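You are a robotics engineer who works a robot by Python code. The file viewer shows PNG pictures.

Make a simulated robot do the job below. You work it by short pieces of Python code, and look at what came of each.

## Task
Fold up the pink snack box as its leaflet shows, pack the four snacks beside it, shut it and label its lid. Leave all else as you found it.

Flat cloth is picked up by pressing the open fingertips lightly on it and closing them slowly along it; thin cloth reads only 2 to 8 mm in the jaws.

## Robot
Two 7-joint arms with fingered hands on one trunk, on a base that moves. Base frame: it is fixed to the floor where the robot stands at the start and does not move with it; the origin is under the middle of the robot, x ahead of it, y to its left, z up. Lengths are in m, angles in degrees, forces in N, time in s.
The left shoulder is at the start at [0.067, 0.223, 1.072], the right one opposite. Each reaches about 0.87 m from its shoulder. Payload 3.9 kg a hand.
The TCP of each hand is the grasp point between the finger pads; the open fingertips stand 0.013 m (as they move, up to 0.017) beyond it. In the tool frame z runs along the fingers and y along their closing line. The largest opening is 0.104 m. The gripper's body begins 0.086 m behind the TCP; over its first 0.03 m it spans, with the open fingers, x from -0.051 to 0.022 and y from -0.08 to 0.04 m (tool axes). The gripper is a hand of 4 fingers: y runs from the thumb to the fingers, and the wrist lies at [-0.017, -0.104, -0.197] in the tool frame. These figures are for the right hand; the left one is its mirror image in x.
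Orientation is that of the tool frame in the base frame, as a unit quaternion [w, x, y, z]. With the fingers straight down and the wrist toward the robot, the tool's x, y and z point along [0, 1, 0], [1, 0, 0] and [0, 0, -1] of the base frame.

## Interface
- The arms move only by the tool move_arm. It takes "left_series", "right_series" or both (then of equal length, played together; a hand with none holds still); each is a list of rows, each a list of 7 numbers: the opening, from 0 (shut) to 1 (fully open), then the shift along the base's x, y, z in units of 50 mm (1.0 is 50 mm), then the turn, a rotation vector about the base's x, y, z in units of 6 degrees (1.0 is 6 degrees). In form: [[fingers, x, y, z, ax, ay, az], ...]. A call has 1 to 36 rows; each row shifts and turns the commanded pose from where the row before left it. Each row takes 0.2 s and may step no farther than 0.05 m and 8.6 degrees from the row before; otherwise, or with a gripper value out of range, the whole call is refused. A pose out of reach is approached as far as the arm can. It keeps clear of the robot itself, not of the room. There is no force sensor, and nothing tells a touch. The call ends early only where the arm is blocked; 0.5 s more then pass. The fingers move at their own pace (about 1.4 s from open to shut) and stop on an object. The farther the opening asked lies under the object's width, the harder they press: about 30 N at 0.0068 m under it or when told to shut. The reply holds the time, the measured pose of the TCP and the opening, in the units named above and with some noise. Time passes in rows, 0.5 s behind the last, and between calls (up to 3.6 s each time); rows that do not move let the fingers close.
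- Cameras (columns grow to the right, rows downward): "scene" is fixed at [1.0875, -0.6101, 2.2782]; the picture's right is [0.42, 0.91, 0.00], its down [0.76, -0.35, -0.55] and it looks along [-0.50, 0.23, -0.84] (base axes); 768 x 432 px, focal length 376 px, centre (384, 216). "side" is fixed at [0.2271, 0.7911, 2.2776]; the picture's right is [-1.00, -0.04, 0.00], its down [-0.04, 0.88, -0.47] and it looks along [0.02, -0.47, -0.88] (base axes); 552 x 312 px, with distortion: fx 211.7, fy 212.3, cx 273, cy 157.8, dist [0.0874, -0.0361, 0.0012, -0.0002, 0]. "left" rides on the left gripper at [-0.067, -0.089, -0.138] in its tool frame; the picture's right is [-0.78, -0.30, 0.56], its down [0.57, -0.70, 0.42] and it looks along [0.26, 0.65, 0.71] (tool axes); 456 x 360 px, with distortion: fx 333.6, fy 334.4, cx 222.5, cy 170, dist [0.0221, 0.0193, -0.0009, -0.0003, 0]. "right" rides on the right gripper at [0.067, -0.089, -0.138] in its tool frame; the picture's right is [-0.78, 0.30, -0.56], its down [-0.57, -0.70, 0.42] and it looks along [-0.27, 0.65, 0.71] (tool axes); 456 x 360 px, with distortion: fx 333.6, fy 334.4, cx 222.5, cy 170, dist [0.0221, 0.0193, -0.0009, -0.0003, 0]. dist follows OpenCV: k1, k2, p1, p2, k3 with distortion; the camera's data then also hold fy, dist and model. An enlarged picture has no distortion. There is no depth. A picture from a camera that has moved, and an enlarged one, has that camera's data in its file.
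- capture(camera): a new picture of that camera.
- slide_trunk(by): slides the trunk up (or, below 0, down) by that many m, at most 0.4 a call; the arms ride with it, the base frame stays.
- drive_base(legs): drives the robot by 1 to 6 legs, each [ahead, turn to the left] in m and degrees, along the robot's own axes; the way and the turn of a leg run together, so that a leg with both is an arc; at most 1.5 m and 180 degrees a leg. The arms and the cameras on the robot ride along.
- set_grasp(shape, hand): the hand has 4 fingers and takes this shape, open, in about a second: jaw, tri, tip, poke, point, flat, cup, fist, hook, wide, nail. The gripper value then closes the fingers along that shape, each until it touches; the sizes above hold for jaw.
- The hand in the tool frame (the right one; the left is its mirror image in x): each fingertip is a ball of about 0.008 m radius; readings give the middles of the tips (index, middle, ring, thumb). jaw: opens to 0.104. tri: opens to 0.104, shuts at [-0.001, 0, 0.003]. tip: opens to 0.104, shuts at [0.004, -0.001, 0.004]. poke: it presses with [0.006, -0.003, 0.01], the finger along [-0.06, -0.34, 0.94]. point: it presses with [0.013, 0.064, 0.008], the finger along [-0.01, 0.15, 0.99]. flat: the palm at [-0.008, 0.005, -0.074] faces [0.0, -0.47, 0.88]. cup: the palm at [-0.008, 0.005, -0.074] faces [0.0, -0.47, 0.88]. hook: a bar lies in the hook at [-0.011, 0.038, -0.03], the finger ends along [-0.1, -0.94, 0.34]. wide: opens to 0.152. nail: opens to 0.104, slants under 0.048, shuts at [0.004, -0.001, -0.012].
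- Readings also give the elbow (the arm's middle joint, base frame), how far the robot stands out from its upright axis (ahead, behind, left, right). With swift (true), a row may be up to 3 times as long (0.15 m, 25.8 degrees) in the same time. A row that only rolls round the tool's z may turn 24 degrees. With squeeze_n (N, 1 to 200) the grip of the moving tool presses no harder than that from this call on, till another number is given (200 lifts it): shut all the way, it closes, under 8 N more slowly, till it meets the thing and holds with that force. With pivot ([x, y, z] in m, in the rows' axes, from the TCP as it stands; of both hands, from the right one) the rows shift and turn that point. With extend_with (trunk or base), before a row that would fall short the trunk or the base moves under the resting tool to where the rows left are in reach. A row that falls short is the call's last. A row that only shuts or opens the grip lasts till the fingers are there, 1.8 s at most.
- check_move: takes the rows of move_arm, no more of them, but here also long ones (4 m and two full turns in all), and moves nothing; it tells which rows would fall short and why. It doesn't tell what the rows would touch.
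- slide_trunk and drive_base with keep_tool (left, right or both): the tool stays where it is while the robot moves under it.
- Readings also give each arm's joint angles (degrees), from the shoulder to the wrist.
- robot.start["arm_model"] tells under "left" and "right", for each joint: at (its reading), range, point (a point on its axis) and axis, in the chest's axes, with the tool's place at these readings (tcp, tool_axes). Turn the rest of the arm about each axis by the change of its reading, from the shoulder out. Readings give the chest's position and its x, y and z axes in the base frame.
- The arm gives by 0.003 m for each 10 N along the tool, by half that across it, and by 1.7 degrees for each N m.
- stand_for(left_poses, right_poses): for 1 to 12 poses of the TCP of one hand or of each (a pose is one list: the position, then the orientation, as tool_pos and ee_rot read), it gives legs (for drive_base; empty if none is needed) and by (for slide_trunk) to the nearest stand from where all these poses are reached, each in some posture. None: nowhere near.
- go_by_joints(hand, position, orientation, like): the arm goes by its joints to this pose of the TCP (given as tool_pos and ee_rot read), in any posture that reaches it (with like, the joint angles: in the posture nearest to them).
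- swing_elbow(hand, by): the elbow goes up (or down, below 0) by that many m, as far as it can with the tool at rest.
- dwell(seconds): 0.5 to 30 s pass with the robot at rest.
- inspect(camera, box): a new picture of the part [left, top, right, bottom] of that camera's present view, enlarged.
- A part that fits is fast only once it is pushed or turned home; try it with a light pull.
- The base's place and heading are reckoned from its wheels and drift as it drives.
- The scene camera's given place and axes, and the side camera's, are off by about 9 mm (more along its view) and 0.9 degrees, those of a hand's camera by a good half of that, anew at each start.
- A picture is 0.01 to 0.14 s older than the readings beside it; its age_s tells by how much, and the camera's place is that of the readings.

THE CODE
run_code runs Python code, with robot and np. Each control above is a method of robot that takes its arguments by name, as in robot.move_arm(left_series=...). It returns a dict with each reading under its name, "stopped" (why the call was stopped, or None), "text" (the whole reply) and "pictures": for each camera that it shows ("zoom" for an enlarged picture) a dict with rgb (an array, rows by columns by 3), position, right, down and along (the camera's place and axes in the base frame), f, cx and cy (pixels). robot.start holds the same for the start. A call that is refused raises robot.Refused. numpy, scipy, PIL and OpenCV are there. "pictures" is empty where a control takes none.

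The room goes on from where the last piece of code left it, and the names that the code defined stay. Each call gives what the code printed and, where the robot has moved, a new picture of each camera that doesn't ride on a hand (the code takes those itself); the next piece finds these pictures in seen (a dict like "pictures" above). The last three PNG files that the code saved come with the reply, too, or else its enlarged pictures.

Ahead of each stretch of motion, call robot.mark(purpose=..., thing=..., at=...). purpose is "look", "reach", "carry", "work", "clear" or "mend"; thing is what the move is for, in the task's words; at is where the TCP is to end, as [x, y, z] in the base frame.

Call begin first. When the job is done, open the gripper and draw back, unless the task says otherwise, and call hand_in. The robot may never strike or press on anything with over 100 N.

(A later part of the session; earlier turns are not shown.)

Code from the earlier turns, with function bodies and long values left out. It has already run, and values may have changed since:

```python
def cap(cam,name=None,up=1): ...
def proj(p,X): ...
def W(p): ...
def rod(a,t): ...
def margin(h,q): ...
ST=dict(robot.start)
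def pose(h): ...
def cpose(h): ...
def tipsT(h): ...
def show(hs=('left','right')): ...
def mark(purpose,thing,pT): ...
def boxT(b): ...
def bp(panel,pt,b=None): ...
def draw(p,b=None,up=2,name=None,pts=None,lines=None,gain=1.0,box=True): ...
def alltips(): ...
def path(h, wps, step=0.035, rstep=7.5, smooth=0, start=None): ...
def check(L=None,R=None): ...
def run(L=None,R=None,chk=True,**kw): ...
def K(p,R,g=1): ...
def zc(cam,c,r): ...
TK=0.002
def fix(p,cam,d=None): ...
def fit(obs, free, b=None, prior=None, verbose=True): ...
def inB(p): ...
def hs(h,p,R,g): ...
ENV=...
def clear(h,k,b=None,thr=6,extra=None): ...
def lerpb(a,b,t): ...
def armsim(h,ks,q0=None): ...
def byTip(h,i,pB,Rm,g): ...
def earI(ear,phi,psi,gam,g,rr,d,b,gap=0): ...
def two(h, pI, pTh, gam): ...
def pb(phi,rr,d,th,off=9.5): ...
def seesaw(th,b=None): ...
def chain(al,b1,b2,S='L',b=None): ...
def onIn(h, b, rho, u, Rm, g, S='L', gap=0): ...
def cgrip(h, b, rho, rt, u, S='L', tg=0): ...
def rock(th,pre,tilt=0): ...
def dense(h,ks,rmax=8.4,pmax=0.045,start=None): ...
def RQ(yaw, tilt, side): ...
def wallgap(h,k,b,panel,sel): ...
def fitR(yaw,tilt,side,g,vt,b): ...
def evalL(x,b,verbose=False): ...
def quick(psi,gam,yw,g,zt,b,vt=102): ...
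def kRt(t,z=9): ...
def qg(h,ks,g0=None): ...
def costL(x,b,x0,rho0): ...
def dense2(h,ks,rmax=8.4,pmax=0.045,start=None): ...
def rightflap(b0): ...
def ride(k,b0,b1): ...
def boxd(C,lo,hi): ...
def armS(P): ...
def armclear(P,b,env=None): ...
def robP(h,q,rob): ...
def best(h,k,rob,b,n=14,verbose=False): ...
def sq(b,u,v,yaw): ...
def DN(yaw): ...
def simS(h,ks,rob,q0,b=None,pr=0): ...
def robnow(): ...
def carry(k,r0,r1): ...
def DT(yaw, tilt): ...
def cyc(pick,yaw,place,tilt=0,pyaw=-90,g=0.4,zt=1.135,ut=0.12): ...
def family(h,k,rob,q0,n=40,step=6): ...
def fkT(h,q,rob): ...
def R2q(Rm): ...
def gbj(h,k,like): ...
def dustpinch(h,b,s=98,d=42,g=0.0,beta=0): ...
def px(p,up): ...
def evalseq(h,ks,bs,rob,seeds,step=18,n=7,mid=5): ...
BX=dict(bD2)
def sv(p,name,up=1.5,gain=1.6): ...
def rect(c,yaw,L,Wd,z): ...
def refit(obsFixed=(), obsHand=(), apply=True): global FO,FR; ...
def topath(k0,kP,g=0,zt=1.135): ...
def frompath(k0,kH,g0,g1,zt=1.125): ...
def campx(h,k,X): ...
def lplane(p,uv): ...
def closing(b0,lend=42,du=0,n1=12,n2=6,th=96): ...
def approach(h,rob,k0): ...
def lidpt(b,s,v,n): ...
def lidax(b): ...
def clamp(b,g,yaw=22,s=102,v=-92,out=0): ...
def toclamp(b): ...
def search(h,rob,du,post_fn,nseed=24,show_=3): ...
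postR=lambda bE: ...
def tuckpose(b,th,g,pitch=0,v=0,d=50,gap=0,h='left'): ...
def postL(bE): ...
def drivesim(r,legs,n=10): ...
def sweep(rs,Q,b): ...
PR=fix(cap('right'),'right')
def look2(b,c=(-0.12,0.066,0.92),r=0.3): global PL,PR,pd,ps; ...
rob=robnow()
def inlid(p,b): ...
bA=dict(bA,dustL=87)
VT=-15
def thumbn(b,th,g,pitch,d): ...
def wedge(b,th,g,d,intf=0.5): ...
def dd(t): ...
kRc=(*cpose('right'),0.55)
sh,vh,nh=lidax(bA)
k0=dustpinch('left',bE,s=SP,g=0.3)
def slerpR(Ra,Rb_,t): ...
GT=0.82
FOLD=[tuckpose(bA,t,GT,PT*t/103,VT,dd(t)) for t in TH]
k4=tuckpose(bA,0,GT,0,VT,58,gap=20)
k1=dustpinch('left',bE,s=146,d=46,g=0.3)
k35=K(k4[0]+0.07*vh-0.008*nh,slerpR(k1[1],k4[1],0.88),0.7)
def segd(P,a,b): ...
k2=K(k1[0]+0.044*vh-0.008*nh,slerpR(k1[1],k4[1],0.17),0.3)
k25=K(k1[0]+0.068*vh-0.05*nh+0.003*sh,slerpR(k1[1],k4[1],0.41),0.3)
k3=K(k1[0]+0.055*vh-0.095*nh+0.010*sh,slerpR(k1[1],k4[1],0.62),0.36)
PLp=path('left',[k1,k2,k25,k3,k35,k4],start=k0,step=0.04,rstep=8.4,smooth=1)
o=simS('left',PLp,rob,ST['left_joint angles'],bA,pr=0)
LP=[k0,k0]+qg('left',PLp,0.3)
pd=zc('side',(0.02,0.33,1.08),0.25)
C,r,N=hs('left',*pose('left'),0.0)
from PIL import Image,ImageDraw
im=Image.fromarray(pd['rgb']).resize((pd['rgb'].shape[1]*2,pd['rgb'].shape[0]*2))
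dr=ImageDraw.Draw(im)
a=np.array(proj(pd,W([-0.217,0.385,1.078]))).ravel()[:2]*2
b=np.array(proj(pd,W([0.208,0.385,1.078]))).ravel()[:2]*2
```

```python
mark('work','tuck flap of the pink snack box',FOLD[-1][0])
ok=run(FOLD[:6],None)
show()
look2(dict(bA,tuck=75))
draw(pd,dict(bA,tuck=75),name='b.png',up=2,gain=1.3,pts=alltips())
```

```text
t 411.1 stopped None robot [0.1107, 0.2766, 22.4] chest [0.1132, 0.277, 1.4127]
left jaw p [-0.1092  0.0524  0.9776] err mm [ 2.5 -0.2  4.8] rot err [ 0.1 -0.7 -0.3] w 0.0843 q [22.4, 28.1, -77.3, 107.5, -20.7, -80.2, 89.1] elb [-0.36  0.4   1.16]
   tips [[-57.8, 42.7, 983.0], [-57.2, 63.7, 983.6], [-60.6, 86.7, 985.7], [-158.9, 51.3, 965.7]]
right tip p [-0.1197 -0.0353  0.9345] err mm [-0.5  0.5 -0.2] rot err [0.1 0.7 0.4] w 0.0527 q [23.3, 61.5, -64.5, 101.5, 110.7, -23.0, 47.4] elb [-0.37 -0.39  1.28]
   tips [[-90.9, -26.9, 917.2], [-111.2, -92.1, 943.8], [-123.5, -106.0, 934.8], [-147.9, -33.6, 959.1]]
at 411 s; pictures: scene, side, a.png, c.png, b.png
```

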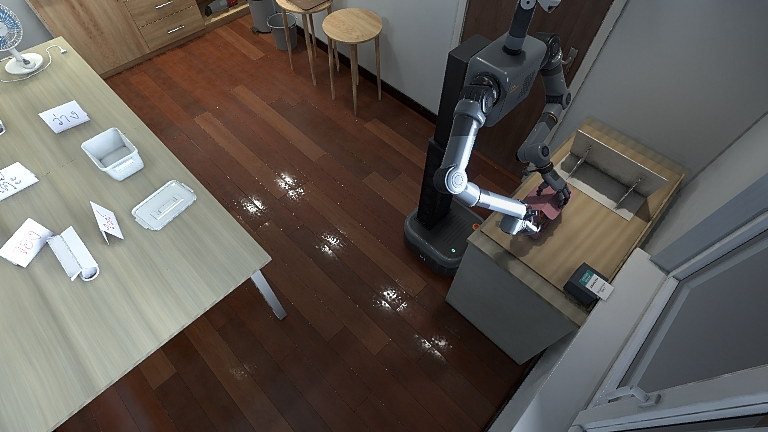

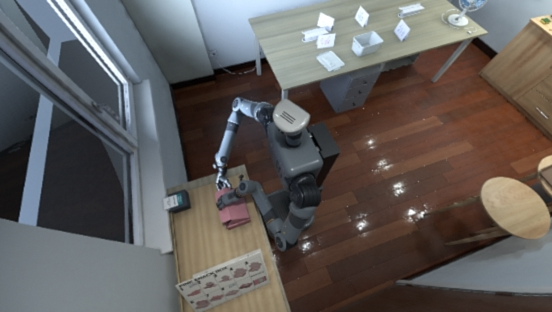

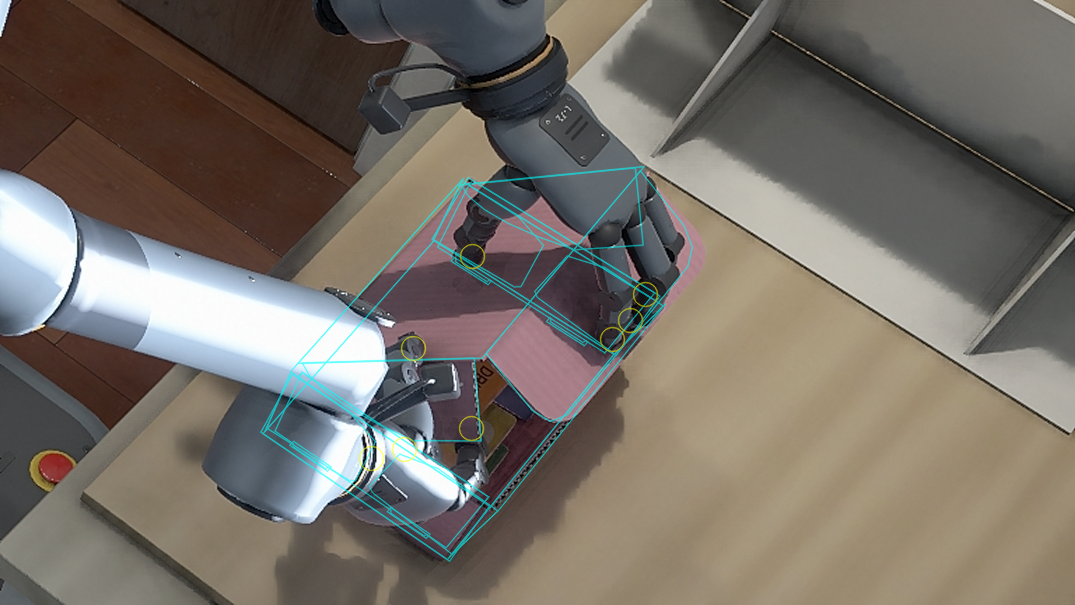

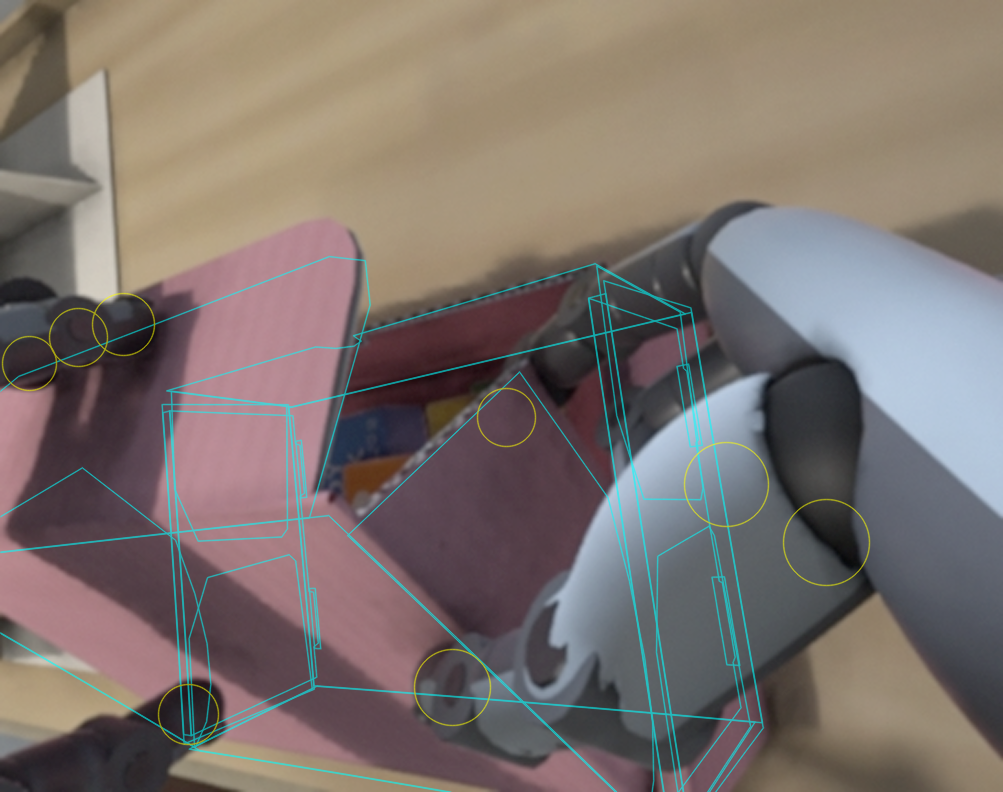

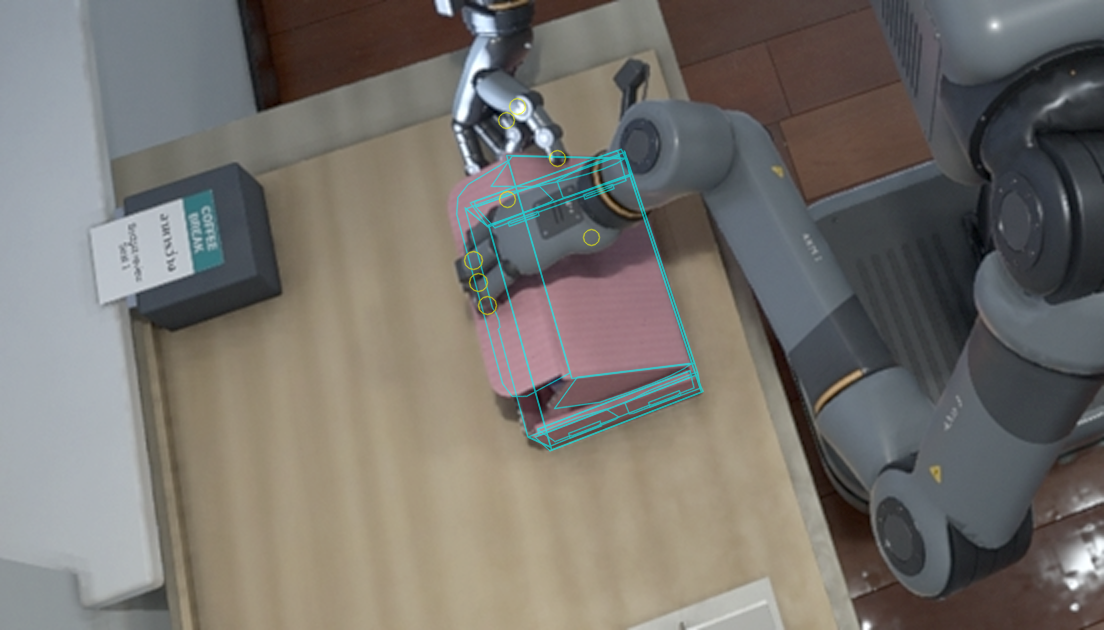

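```python
ps=zc('scene',(-0.09,0.066,0.95),0.17);pd=zc('side',(-0.11,0.066,0.95),0.17)
sv(ps,'a.png',1.6,1.3);sv(pd,'b.png',2.2,1.3);sv(PR,'c.png',2.5,1.3)
print(TK)
```

```text
0.002
at 411 s; pictures: a.png, b.png, c.png
```

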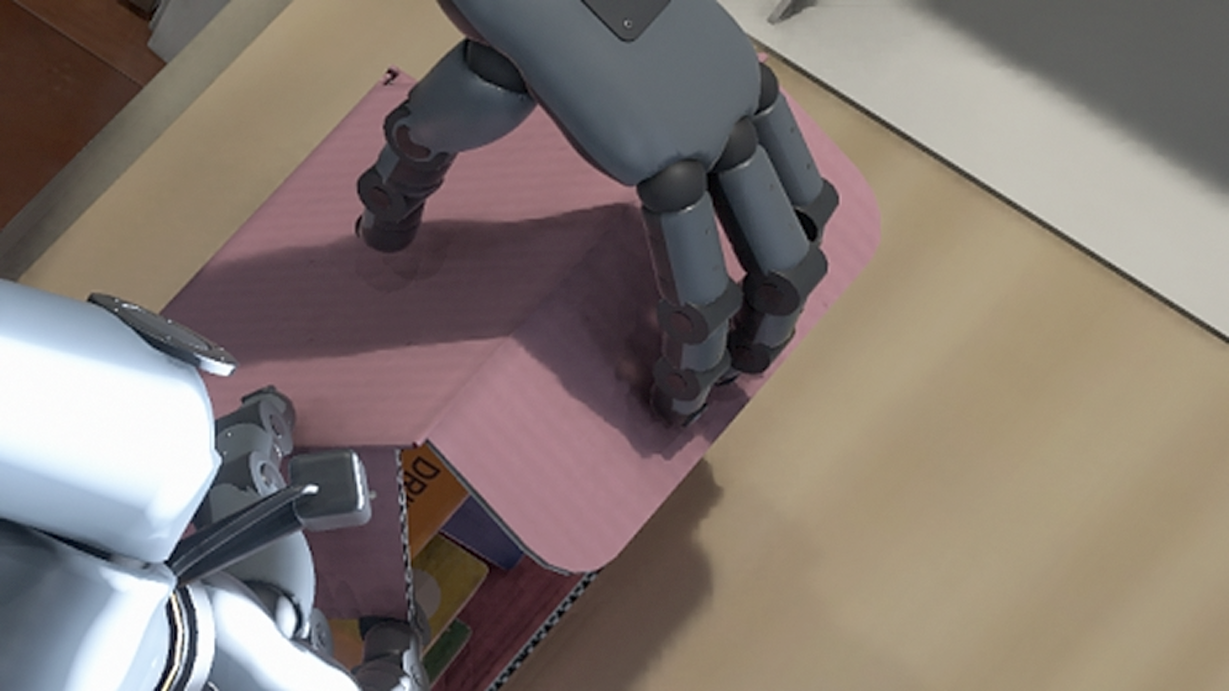

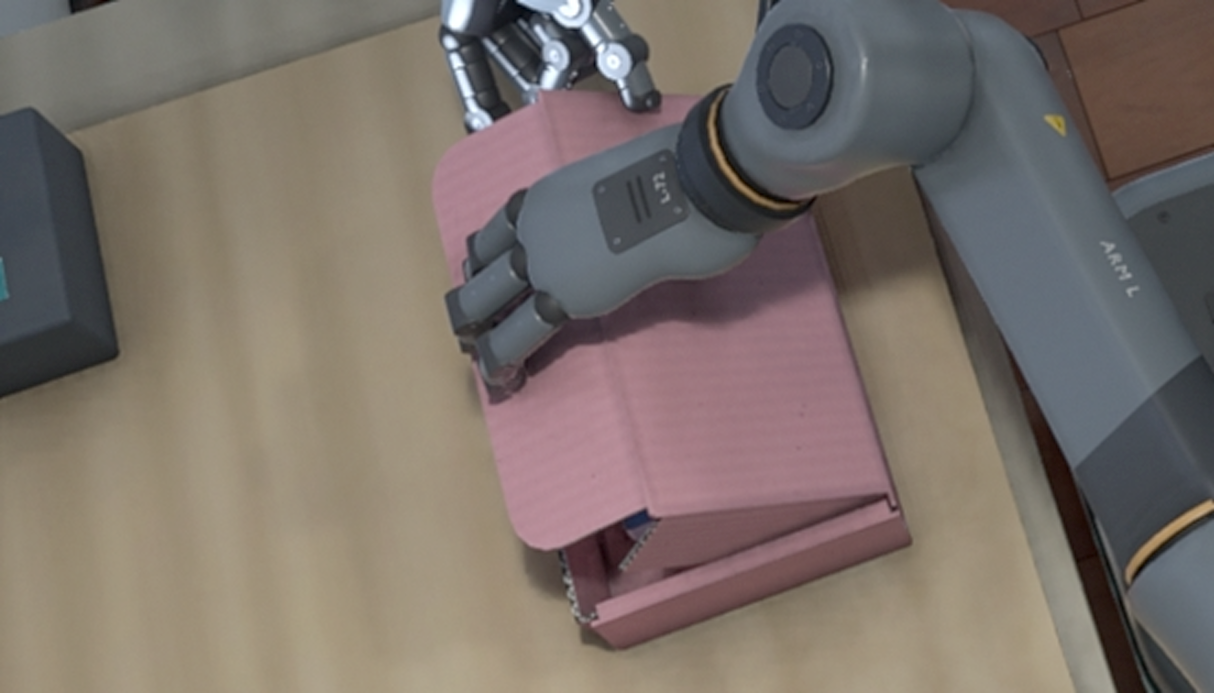

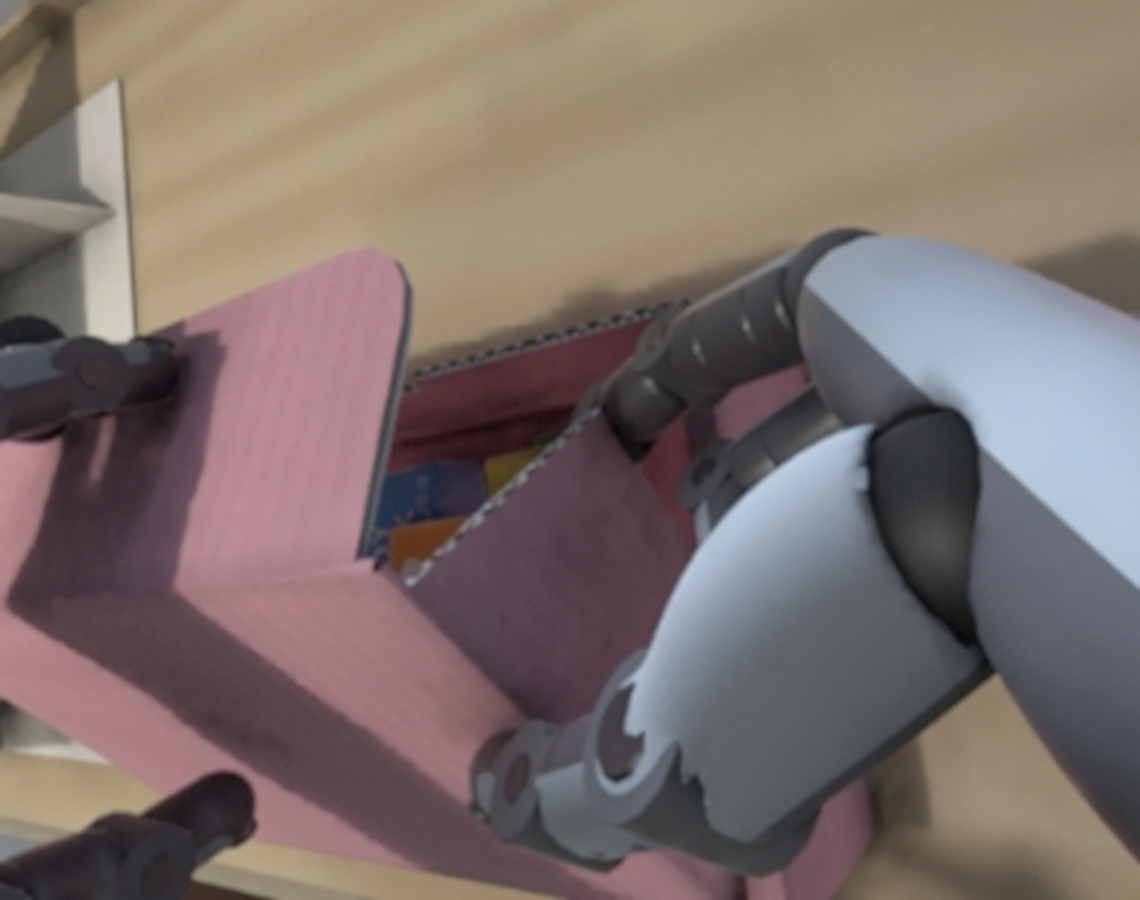

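```python
obs=[(ps,'lid',(-291,-105,-1.5),(417,443),1.6),(ps,'tuck',(-338,-100,-1.5),(530,552),1.6),(ps,'tuck',(-358,-80,-1.5),(612,560),1.6),(ps,'tuck',(-358,80,-1.5),(873,253),1.6),(ps,'lid',(-146.7,105,-1),(395,80),1.6),
(pd,'lid',(-291,-105,-1.5),(541,90),2.2),(pd,'lid',(-291,105,-1.5),(651,517),2.2),(pd,'lid',(-146.7,105,-1),(889,493),2.2),(pd,'tuck',(-358,-80,-1.5),(433,195),2.2),(pd,'tuck',(-358,80,-1.5),(510,520),2.2),
(pd,'base',(-75,116.5,0),(912,541),2.2),(pd,'base',(75,116.5,0),(617,650),2.2),
(PR,'lid',(-291,-105,-1.5),(378,560),2.5),(PR,'tuck',(-358,-80,-1.5),(352,250),2.5),(PR,'tuck',(-338,-100,-1.5),(408,290),2.5),(PR,'front',(146.5,-113,0),(690,300),2.5)]
b2=fit(obs,['u','v','yaw','back','lid','tuck'],dict(bA,tuck=70),prior={'back':3})
print(180-b2['back']-b2['lid'])
def intuck(p,b):
    R_,t=boxT(b)['tuck'];x=(np.asarray(p)-t)@R_*1000;return np.round([-x[0]-291,x[1],x[2]],1)
print([intuck(t,b2) for t in tipsT('left')[:3]],inlid(tipsT('left')[3],b2),[inlid(t,b2) for t in tipsT('right')])
draw(ps,b2,name='a.png',up=1.6,gain=1.3);draw(pd,b2,name='b.png',up=2.2,gain=1.3);draw(PR,b2,name='c.png',up=2.5,gain=1.3)
```

```text
{'u': np.float64(-131.0), 'v': np.float64(65.7), 'yaw': np.float64(0.3), 'back': np.float64(90.6), 'lid': np.float64(41.7), 'tuck': np.float64(69.8)} res mm [0.  1.6 1.  1.6 5.  1.2 0.8 1.9 1.9 1.1 2.1 0.5 2.8 0.4 4.1 1.3]
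47.663798657715205
[array([ 49.1, -23.3,  -8.7]), array([49.4, -2.3, -9.5]), array([ 45.6,  20.7, -10.2])] [ 88.6 -14.3 -20.1] [array([ 98.3, -92.7,  62.6]), array([ 104.1, -157.8,   29.5]), array([  89.1, -171.7,   26.3]), array([ 90.9, -99.2,  -7.7])]
at 411 s; pictures: a.png, b.png, c.png
```

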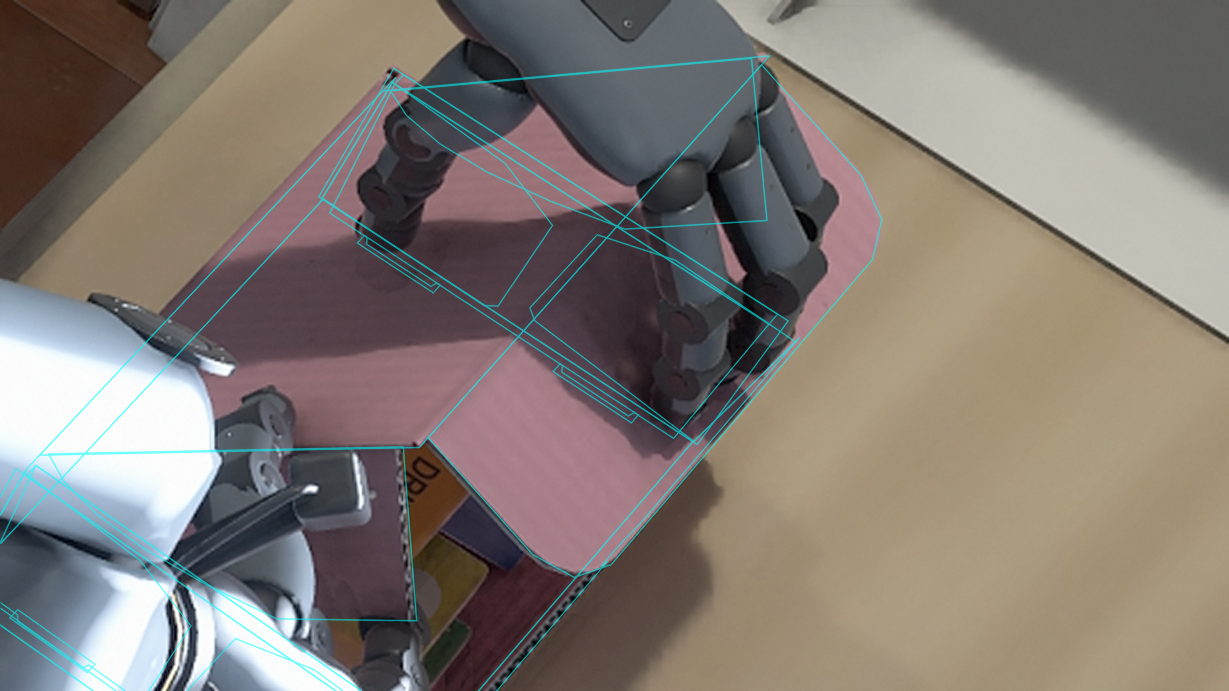

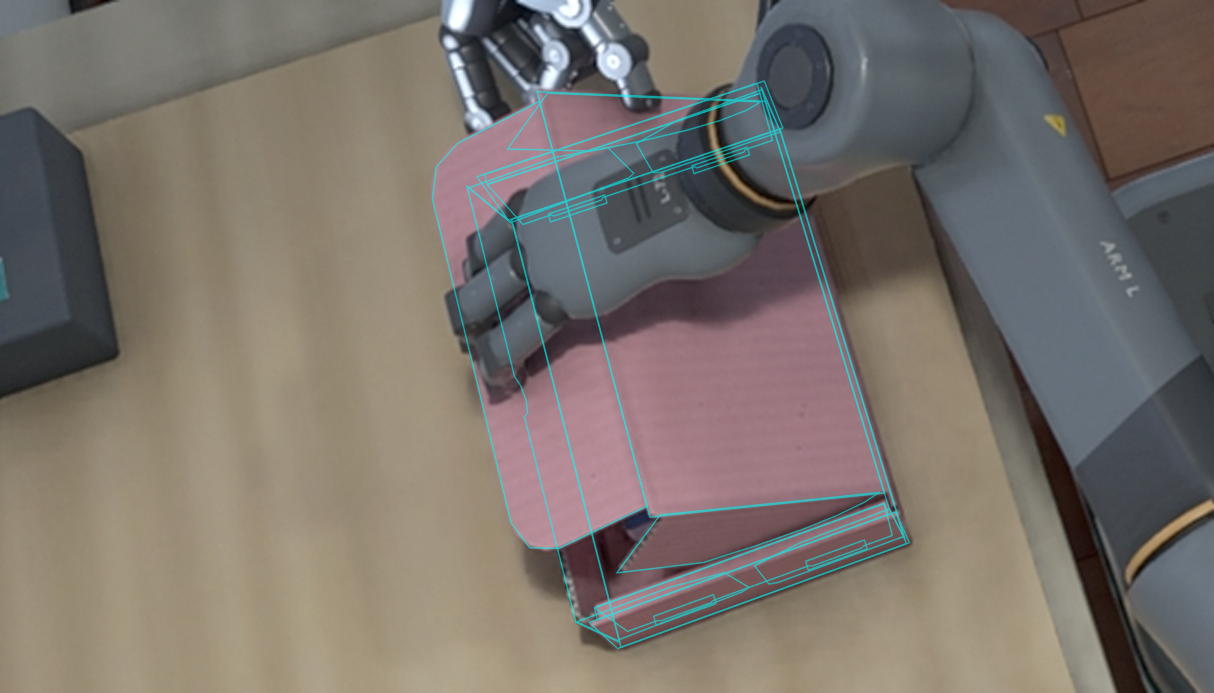

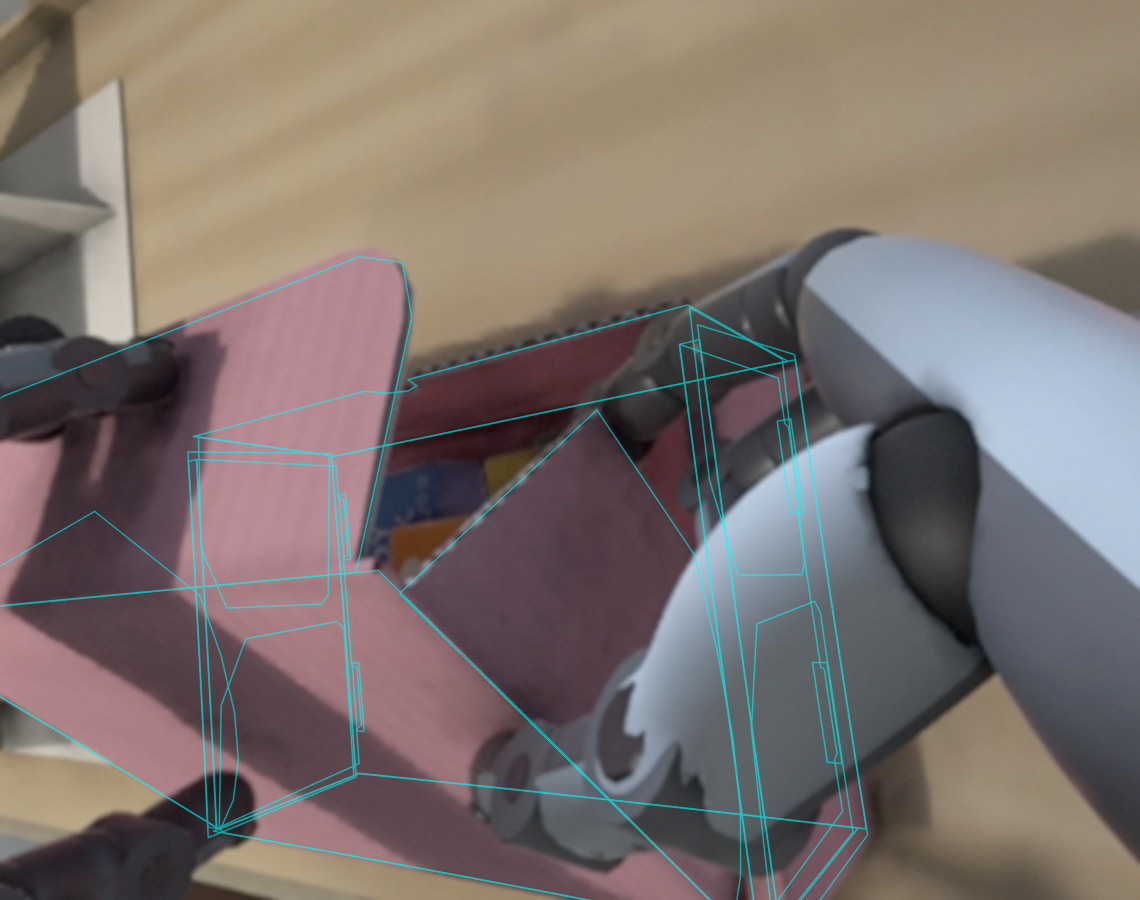

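```python
bB=dict(b2,yaw=0.8)
BX['yaw']=0.8
PT,kT=wedge(bB,106,GT,47,intf=1.0);print(PT)
F2=[tuckpose(bB,88,GT,-12,VT,50),tuckpose(bB,98,GT,(PT-12)/2,VT,48.5),kT]
print([clear('left',k,dict(bB,tuck=t)) for k,t in zip(F2,(88,98,106))])
mark('work','tuck flap of the pink snack box',kT[0])
ok=run(F2,None)
show()
b3=dict(b2,tuck=101)
ps=zc('scene',(-0.09,0.066,0.93),0.19);pd=zc('side',(-0.11,0.066,0.93),0.19);PL=fix(cap('left'),'left');PR=fix(cap('right'),'right')
draw(ps,b3,name='a.png',up=1.6,gain=1.3);draw(pd,b3,name='b.png',up=2.2,gain=1.3);draw(PR,b3,name='c.png',up=2.5,gain=1.3)
print([intuck(t,b3) for t in tipsT('left')[:3]],inlid(tipsT('left')[3],b3),[inlid(t,b3) for t in tipsT('right')])
```

```text
-15.022716767289825
[['lid/thumbtip 2', 'tuck/idxtip 0'], ['lid/thumbtip -0', 'tuck/idxtip -0'], ['lid/thumbtip -1', 'tuck/idxtip -0']]
t 412.2 stopped None robot [0.1107, 0.2766, 22.4] chest [0.1122, 0.2767, 1.4139]
left jaw p [-0.1214  0.0523  0.9531] err mm [1.9 1.4 4.3] rot err [-0.1 -0.4  0.1] w 0.0843 q [20.1, 27.9, -80.9, 102.9, -29.8, -77.1, 95.1] elb [-0.37  0.39  1.16]
   tips [[-70.7, 40.9, 963.1], [-71.7, 64.0, 962.8], [-72.7, 86.0, 965.4], [-171.2, 51.7, 937.2]]
right tip p [-0.1198 -0.0354  0.9349] err mm [-0.6  0.4  0.2] rot err [0.1 0.7 0.4] w 0.0527 q [23.3, 61.5, -64.4, 101.6, 110.6, -23.0, 47.4] elb [-0.37 -0.39  1.28]
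   tips [[-91.0, -26.9, 917.6], [-111.3, -92.1, 944.2], [-123.7, -106.0, 935.2], [-148.0, -33.6, 959.5]]
[array([ 45.6, -25.1, -10.6]), array([45.4, -2. , -9.7]), array([ 42.7,  20.1, -10.5])] [ 59.3 -13.8 -10. ] [array([ 98.5, -92.8,  62.2]), array([ 104.3, -157.9,   29.1]), array([  89.3, -171.7,   26. ]), array([ 91.1, -99.2,  -8.1])]
at 412 s; pictures: scene, side, a.png, b.png, c.png
```

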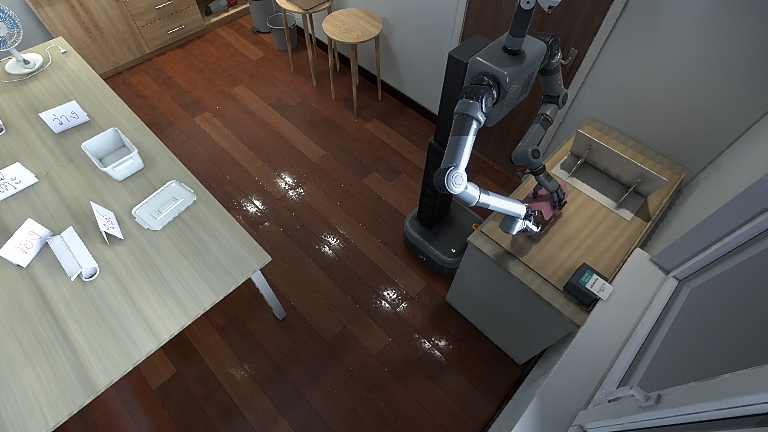

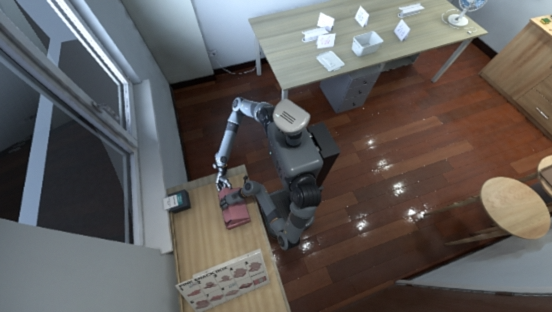

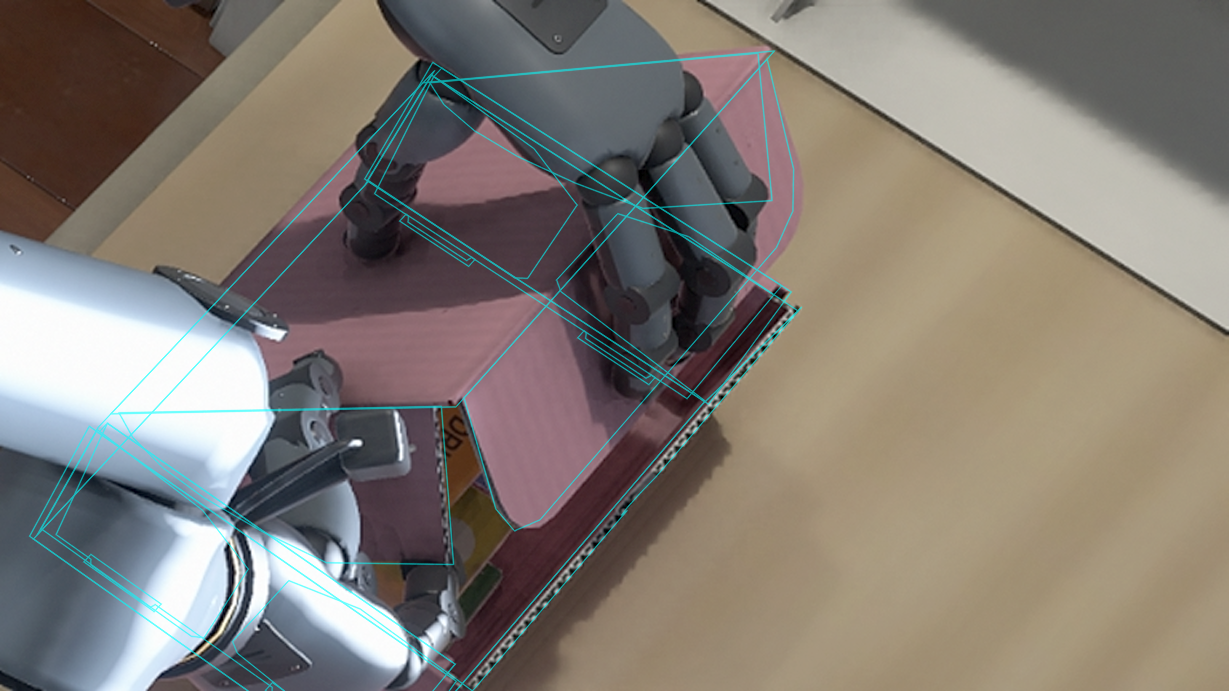

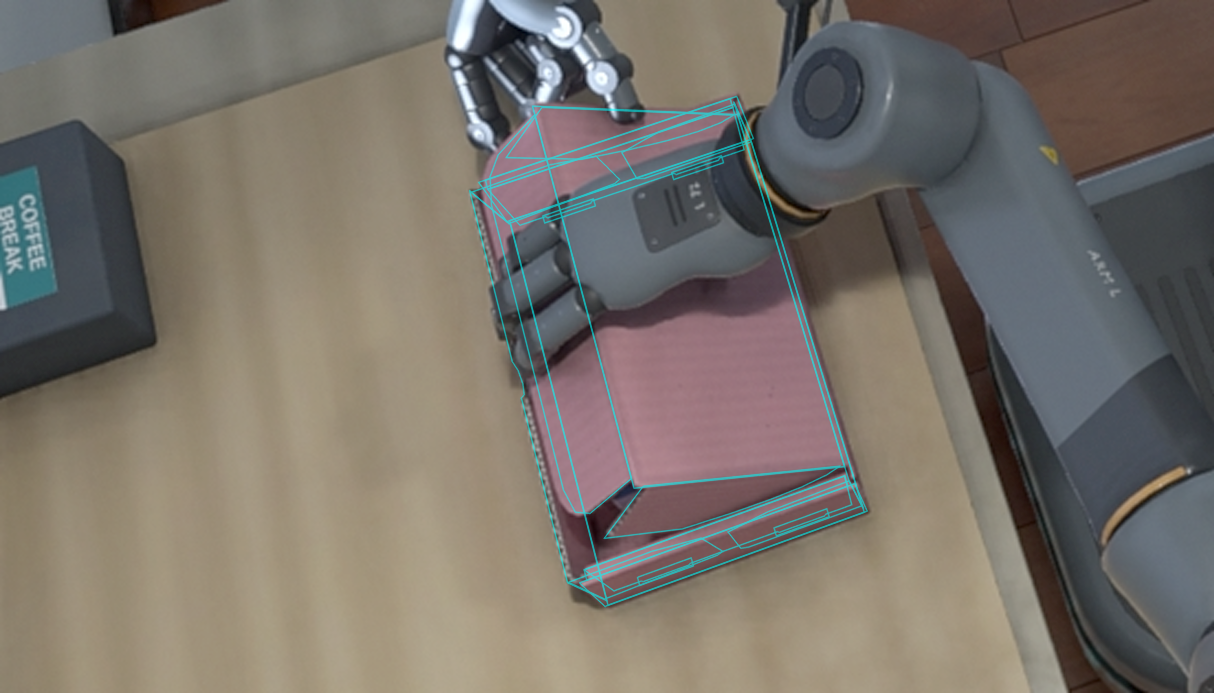

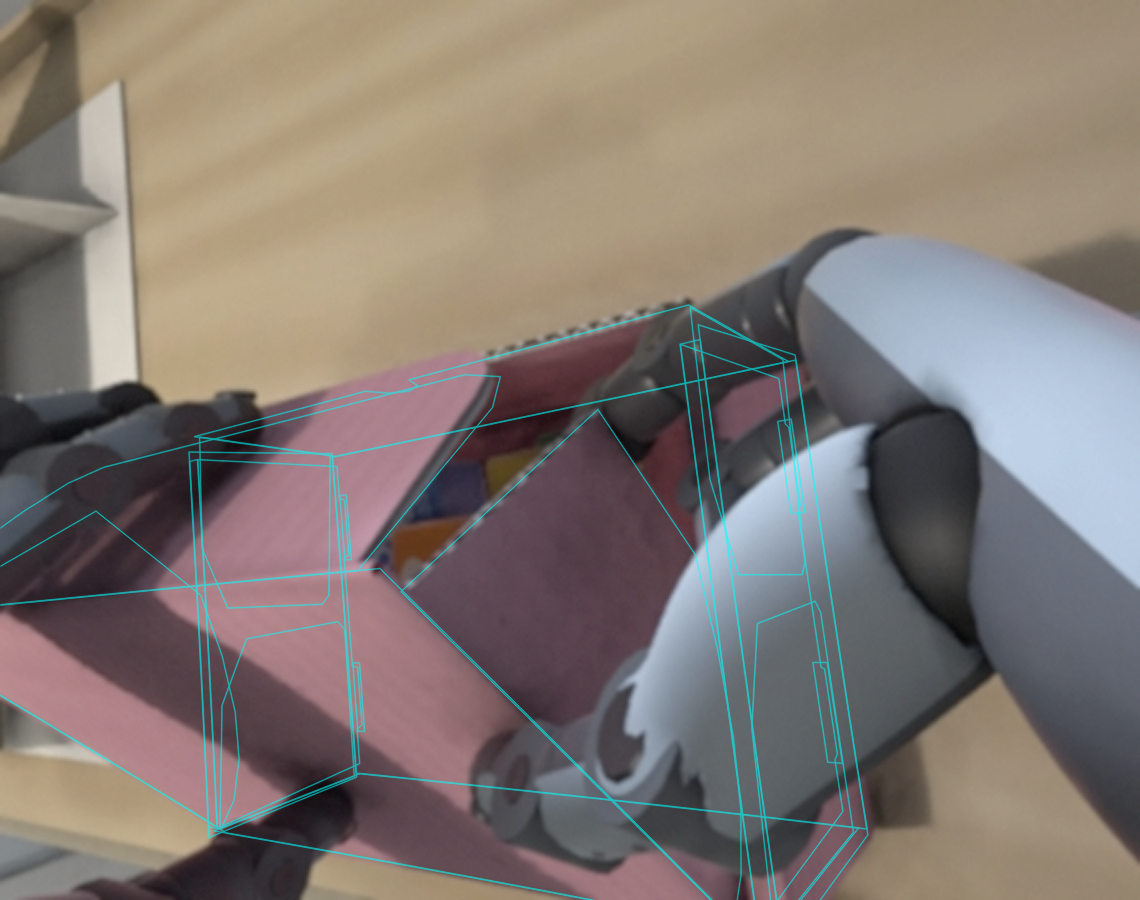

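```python
PT,kT=wedge(bB,112,GT,46.5,intf=2.0);print(PT)
mark('work','tuck flap of the pink snack box',kT[0])
ok=run([kT],None)
show()
print([intuck(t,dict(b2,tuck=106)) for t in tipsT('left')[:3]],inlid(tipsT('left')[3],b3))
pR,RR=cpose('right')
kout=K(pR-0.055*RR[:,2],RR,0.8)
mark('clear','lid of the pink snack box',kout[0])
ok=run(None,[K(pR,RR,0.78)]*2,squeeze_n=200)
show()
b3=dict(b2,tuck=105)
def look3(b,c=(-0.10,0.066,0.92),r=0.2,hand='right'):
    global ps,pd,PL,PR
    ps=zc('scene',c,r);pd=zc('side',c,r);PL=fix(cap('left'),'left');PR=fix(cap('right'),'right')
    draw(ps,b,name='a.png',up=1.6,gain=1.3);draw(pd,b,name='b.png',up=2.2,gain=1.3);draw(PR if hand=='right' else PL,b,name='c.png',up=2.5,gain=1.3)
look3(b3)
print([intuck(t,b3) for t in tipsT('left')[:3]],inlid(tipsT('left')[3],b3),[inlid(t,b3) for t in tipsT('right')])
```

```text
-16.422714545699492
t 412.9 stopped None robot [0.1107, 0.2766, 22.4] chest [0.1125, 0.2768, 1.4131]
left jaw p [-0.1268  0.0513  0.9503] err mm [0.3 0.5 5.4] rot err [ 0.1  0.1 -0. ] w 0.0874 q [19.5, 27.7, -81.7, 102.3, -31.6, -77.2, 96.1] elb [-0.37  0.39  1.16]
   tips [[-76.8, 41.0, 960.6], [-77.3, 62.9, 960.8], [-79.1, 85.7, 964.2], [-174.3, 51.1, 933.1]]
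right tip p [-0.1216 -0.0354  0.9354] err mm [-2.5  0.4  0.7] rot err [0.2 0.5 0.4] w 0.0529 q [23.3, 61.6, -64.4, 101.6, 110.6, -22.9, 47.4] elb [-0.37 -0.39  1.28]
   tips [[-92.3, -27.8, 919.1], [-113.1, -92.1, 944.6], [-125.4, -106.0, 935.6], [-149.9, -33.7, 959.9]]
[array([ 43.5, -24.9,  -8.1]), array([43. , -3. , -7.8]), array([39.3, 19.8, -8.1])] [ 54.1 -14.4  -9.6]
t 415.1 stopped None robot [0.1107, 0.2766, 22.4] chest [0.1128, 0.2772, 1.413]
left jaw p [-0.1267  0.0513  0.9498] err mm [0.5 0.4 4.9] rot err [0.1 0.2 0.1] w 0.0866 q [19.5, 27.6, -81.7, 102.3, -31.4, -77.2, 96.0] elb [-0.37  0.39  1.16]
   tips [[-76.5, 41.0, 959.9], [-77.7, 62.9, 959.1], [-79.0, 85.8, 963.6], [-174.2, 50.9, 932.8]]
right tip p [-0.1195 -0.0356  0.9348] err mm [-0.3  0.2  0.1] rot err [0.  0.1 0.2] w 0.0779 q [23.3, 61.4, -64.5, 101.4, 110.4, -22.6, 47.3] elb [-0.37 -0.39  1.27]
   tips [[-78.5, -26.8, 909.1], [-115.6, -82.0, 942.7], [-127.7, -96.6, 933.8], [-156.4, -33.3, 967.6]]
[array([ 44.3, -24.9,  -7.1]), array([44.4, -3. , -5.9]), array([40. , 19.8, -7.2])] [ 53.9 -14.6  -9.2] [array([100.7, -92.7,  77.2]), array([ 100.3, -147.7,   27. ]), array([  85.5, -162.3,   24. ]), array([ 91.4, -98.8, -19.8])]
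at 415 s; pictures: scene, side, a.png, b.png, c.png
```

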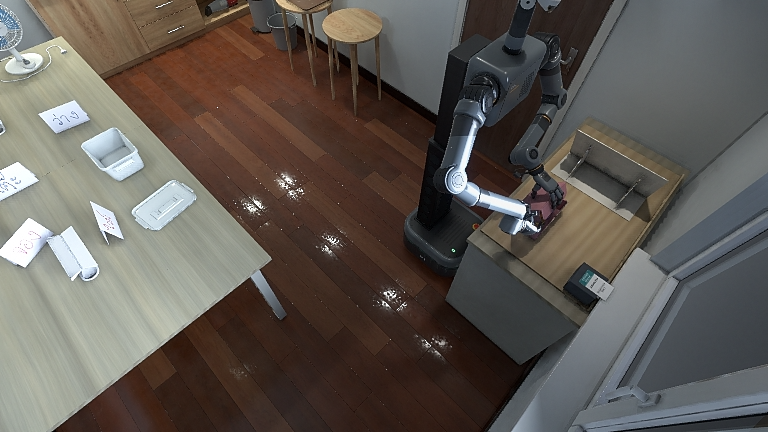

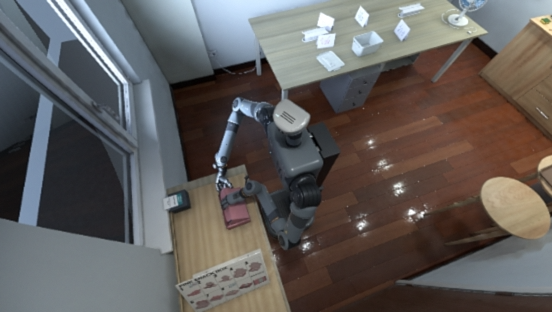

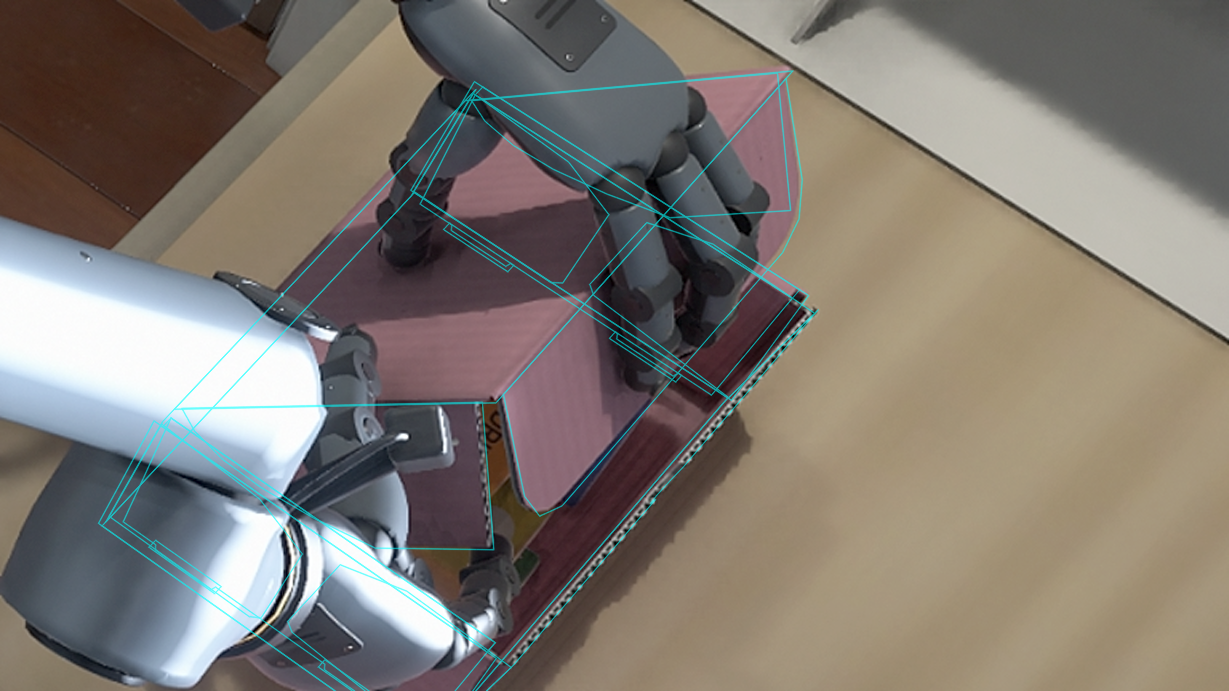

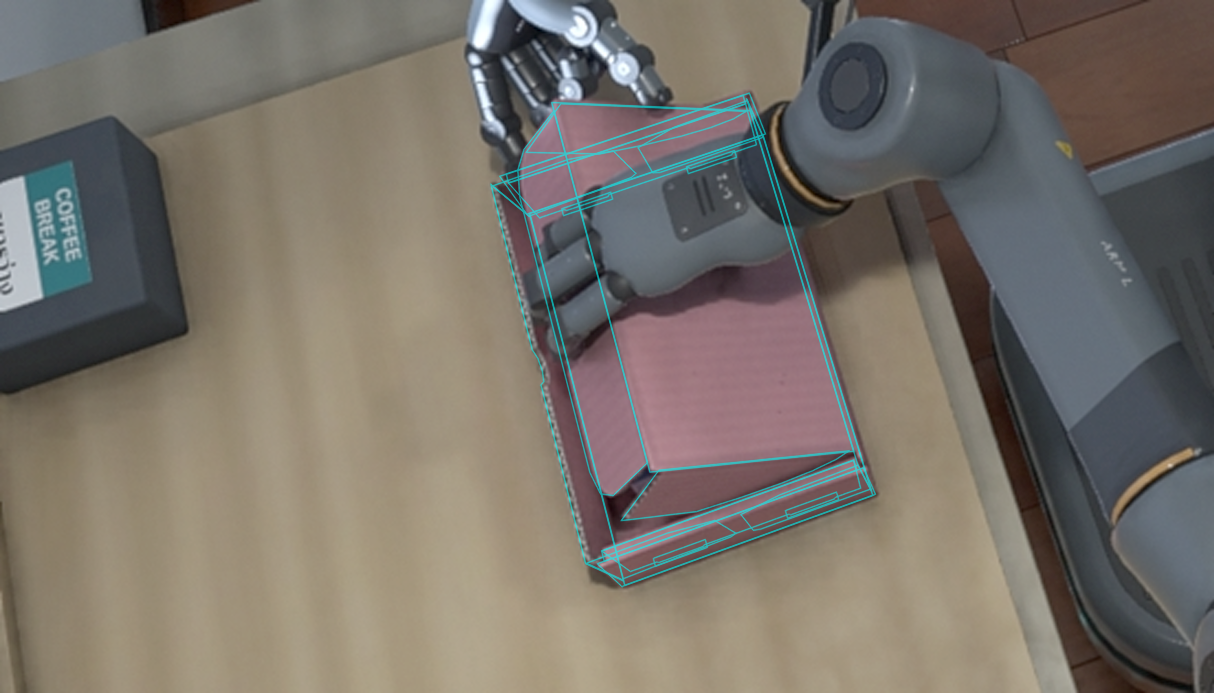

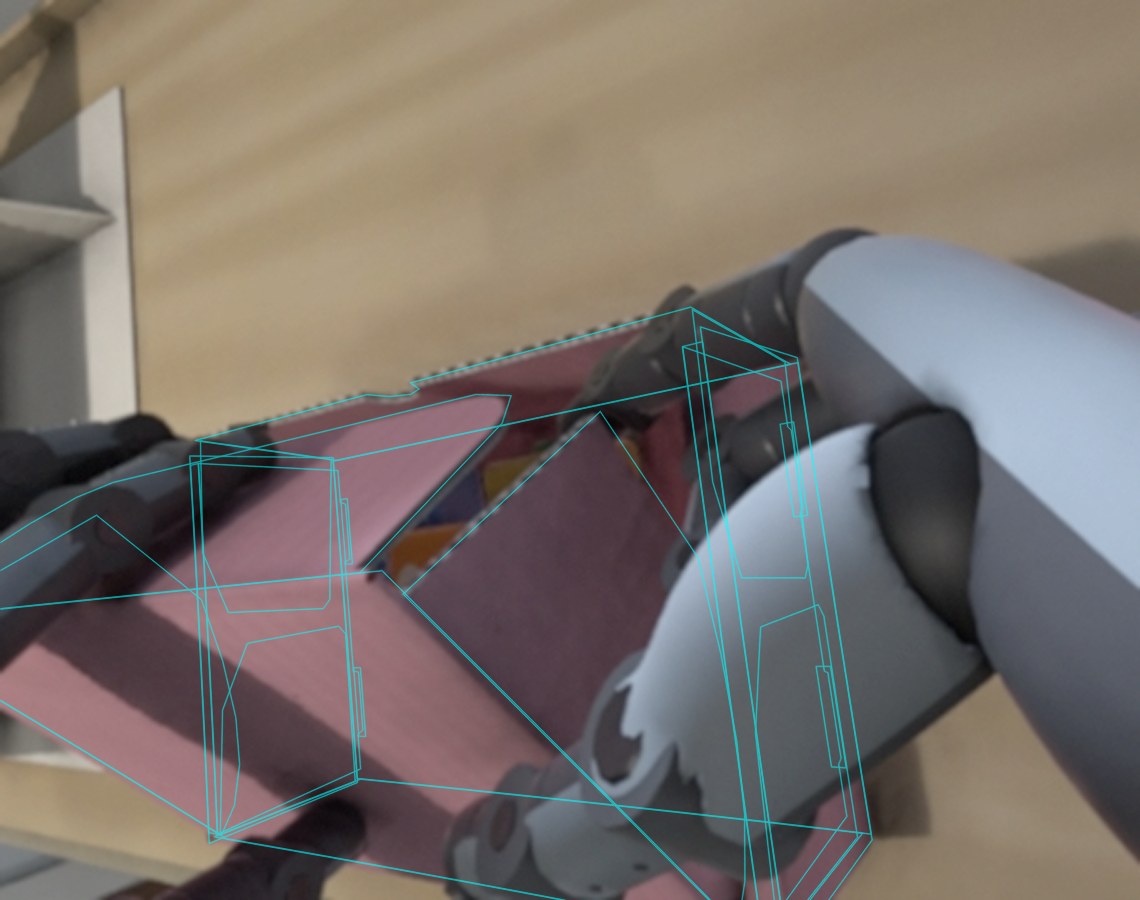

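```python
bC=dict(b2,back=88.5,lid=44.3,tuck=105,yaw=0.5)
HG=bp('lid',(-146.7,0,0),bC);AXV=lidax(bC)[1]
kL0=(*cpose('left'),GT)
def swing(k,a):
    Rm=rod(AXV,np.radians(a));return K(HG+Rm@(k[0]-HG),Rm@k[1],k[2])
Ls=[kL0]+[swing(kL0,a) for a in(1.5,5,9,13,16.5)]
pR,RR=cpose('right')
Rs=[K(pR-d*RR[:,2]+[0,0,z],RR,0.78) for d,z in((0.03,0),(0.06,0.004),(0.075,0.01))]
simS('left',Ls,rob,ST['left_joint angles'],bC,pr=2)
mark('work','lid of the pink snack box',Ls[-1][0])
ok=run(Ls,Rs)
show()
b4=dict(bC,lid=bC['lid']+16)
look3(b4)
print([intuck(t,b4) for t in tipsT('left')[:3]],inlid(tipsT('left')[3],b4), inB(bp('tuck',(-358,0,0),b4))+[30,0,0])
```

```text
0 [-0.13  0.05  0.94] [ 19  27 -82 101 -32 -77  97] e0.000 m38 117 leaf/fore [-0.37  0.39  1.16]
2 [-0.12  0.05  0.94] [ 20  27 -80 102 -26 -76  94] e0.000 m38 113 leaf/fore [-0.37  0.39  1.16]
4 [-0.12  0.05  0.93] [ 21  26 -77 101 -15 -75  88] e0.000 m39 105 leaf/fore [-0.36  0.38  1.16]
5 [-0.11  0.05  0.92] [ 22  25 -76 100 -10 -75  86] e0.000 m39 102 leaf/fore [-0.35  0.38  1.16]
t 416.8 stopped None robot [0.1107, 0.2766, 22.4] chest [0.1125, 0.2769, 1.4128]
left jaw p [-0.111   0.0518  0.9256] err mm [2.9 0.9 5.6] rot err [-0.2  0.3 -0.1] w 0.0871 q [22.8, 25.6, -75.3, 100.3, -9.1, -75.1, 85.7] elb [-0.35  0.39  1.16]
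   tips [[-60.9, 41.4, 920.7], [-61.4, 63.3, 920.5], [-61.3, 86.2, 924.9], [-161.4, 51.5, 922.8]]
right tip p [-0.0968 -0.1062  0.9643] err mm [ 1.6 -1.4 -1.1] rot err [0.  0.1 0.2] w 0.0779 q [18.9, 66.8, -52.8, 98.4, 120.8, -34.1, 37.3] elb [-0.39 -0.4   1.3 ]
   tips [[-55.8, -97.4, 938.6], [-92.9, -152.6, 972.2], [-105.0, -167.3, 963.3], [-133.7, -103.9, 997.1]]
[array([ 45.2, -24.9,  -9.7]), array([45.4, -3. , -9.4]), array([ 41.1,  19.9, -10.9])] [ 57.1 -13.9  -7.6] [66.9707 -0.1938 83.5865]
at 417 s; pictures: scene, side, a.png, b.png, c.png
```

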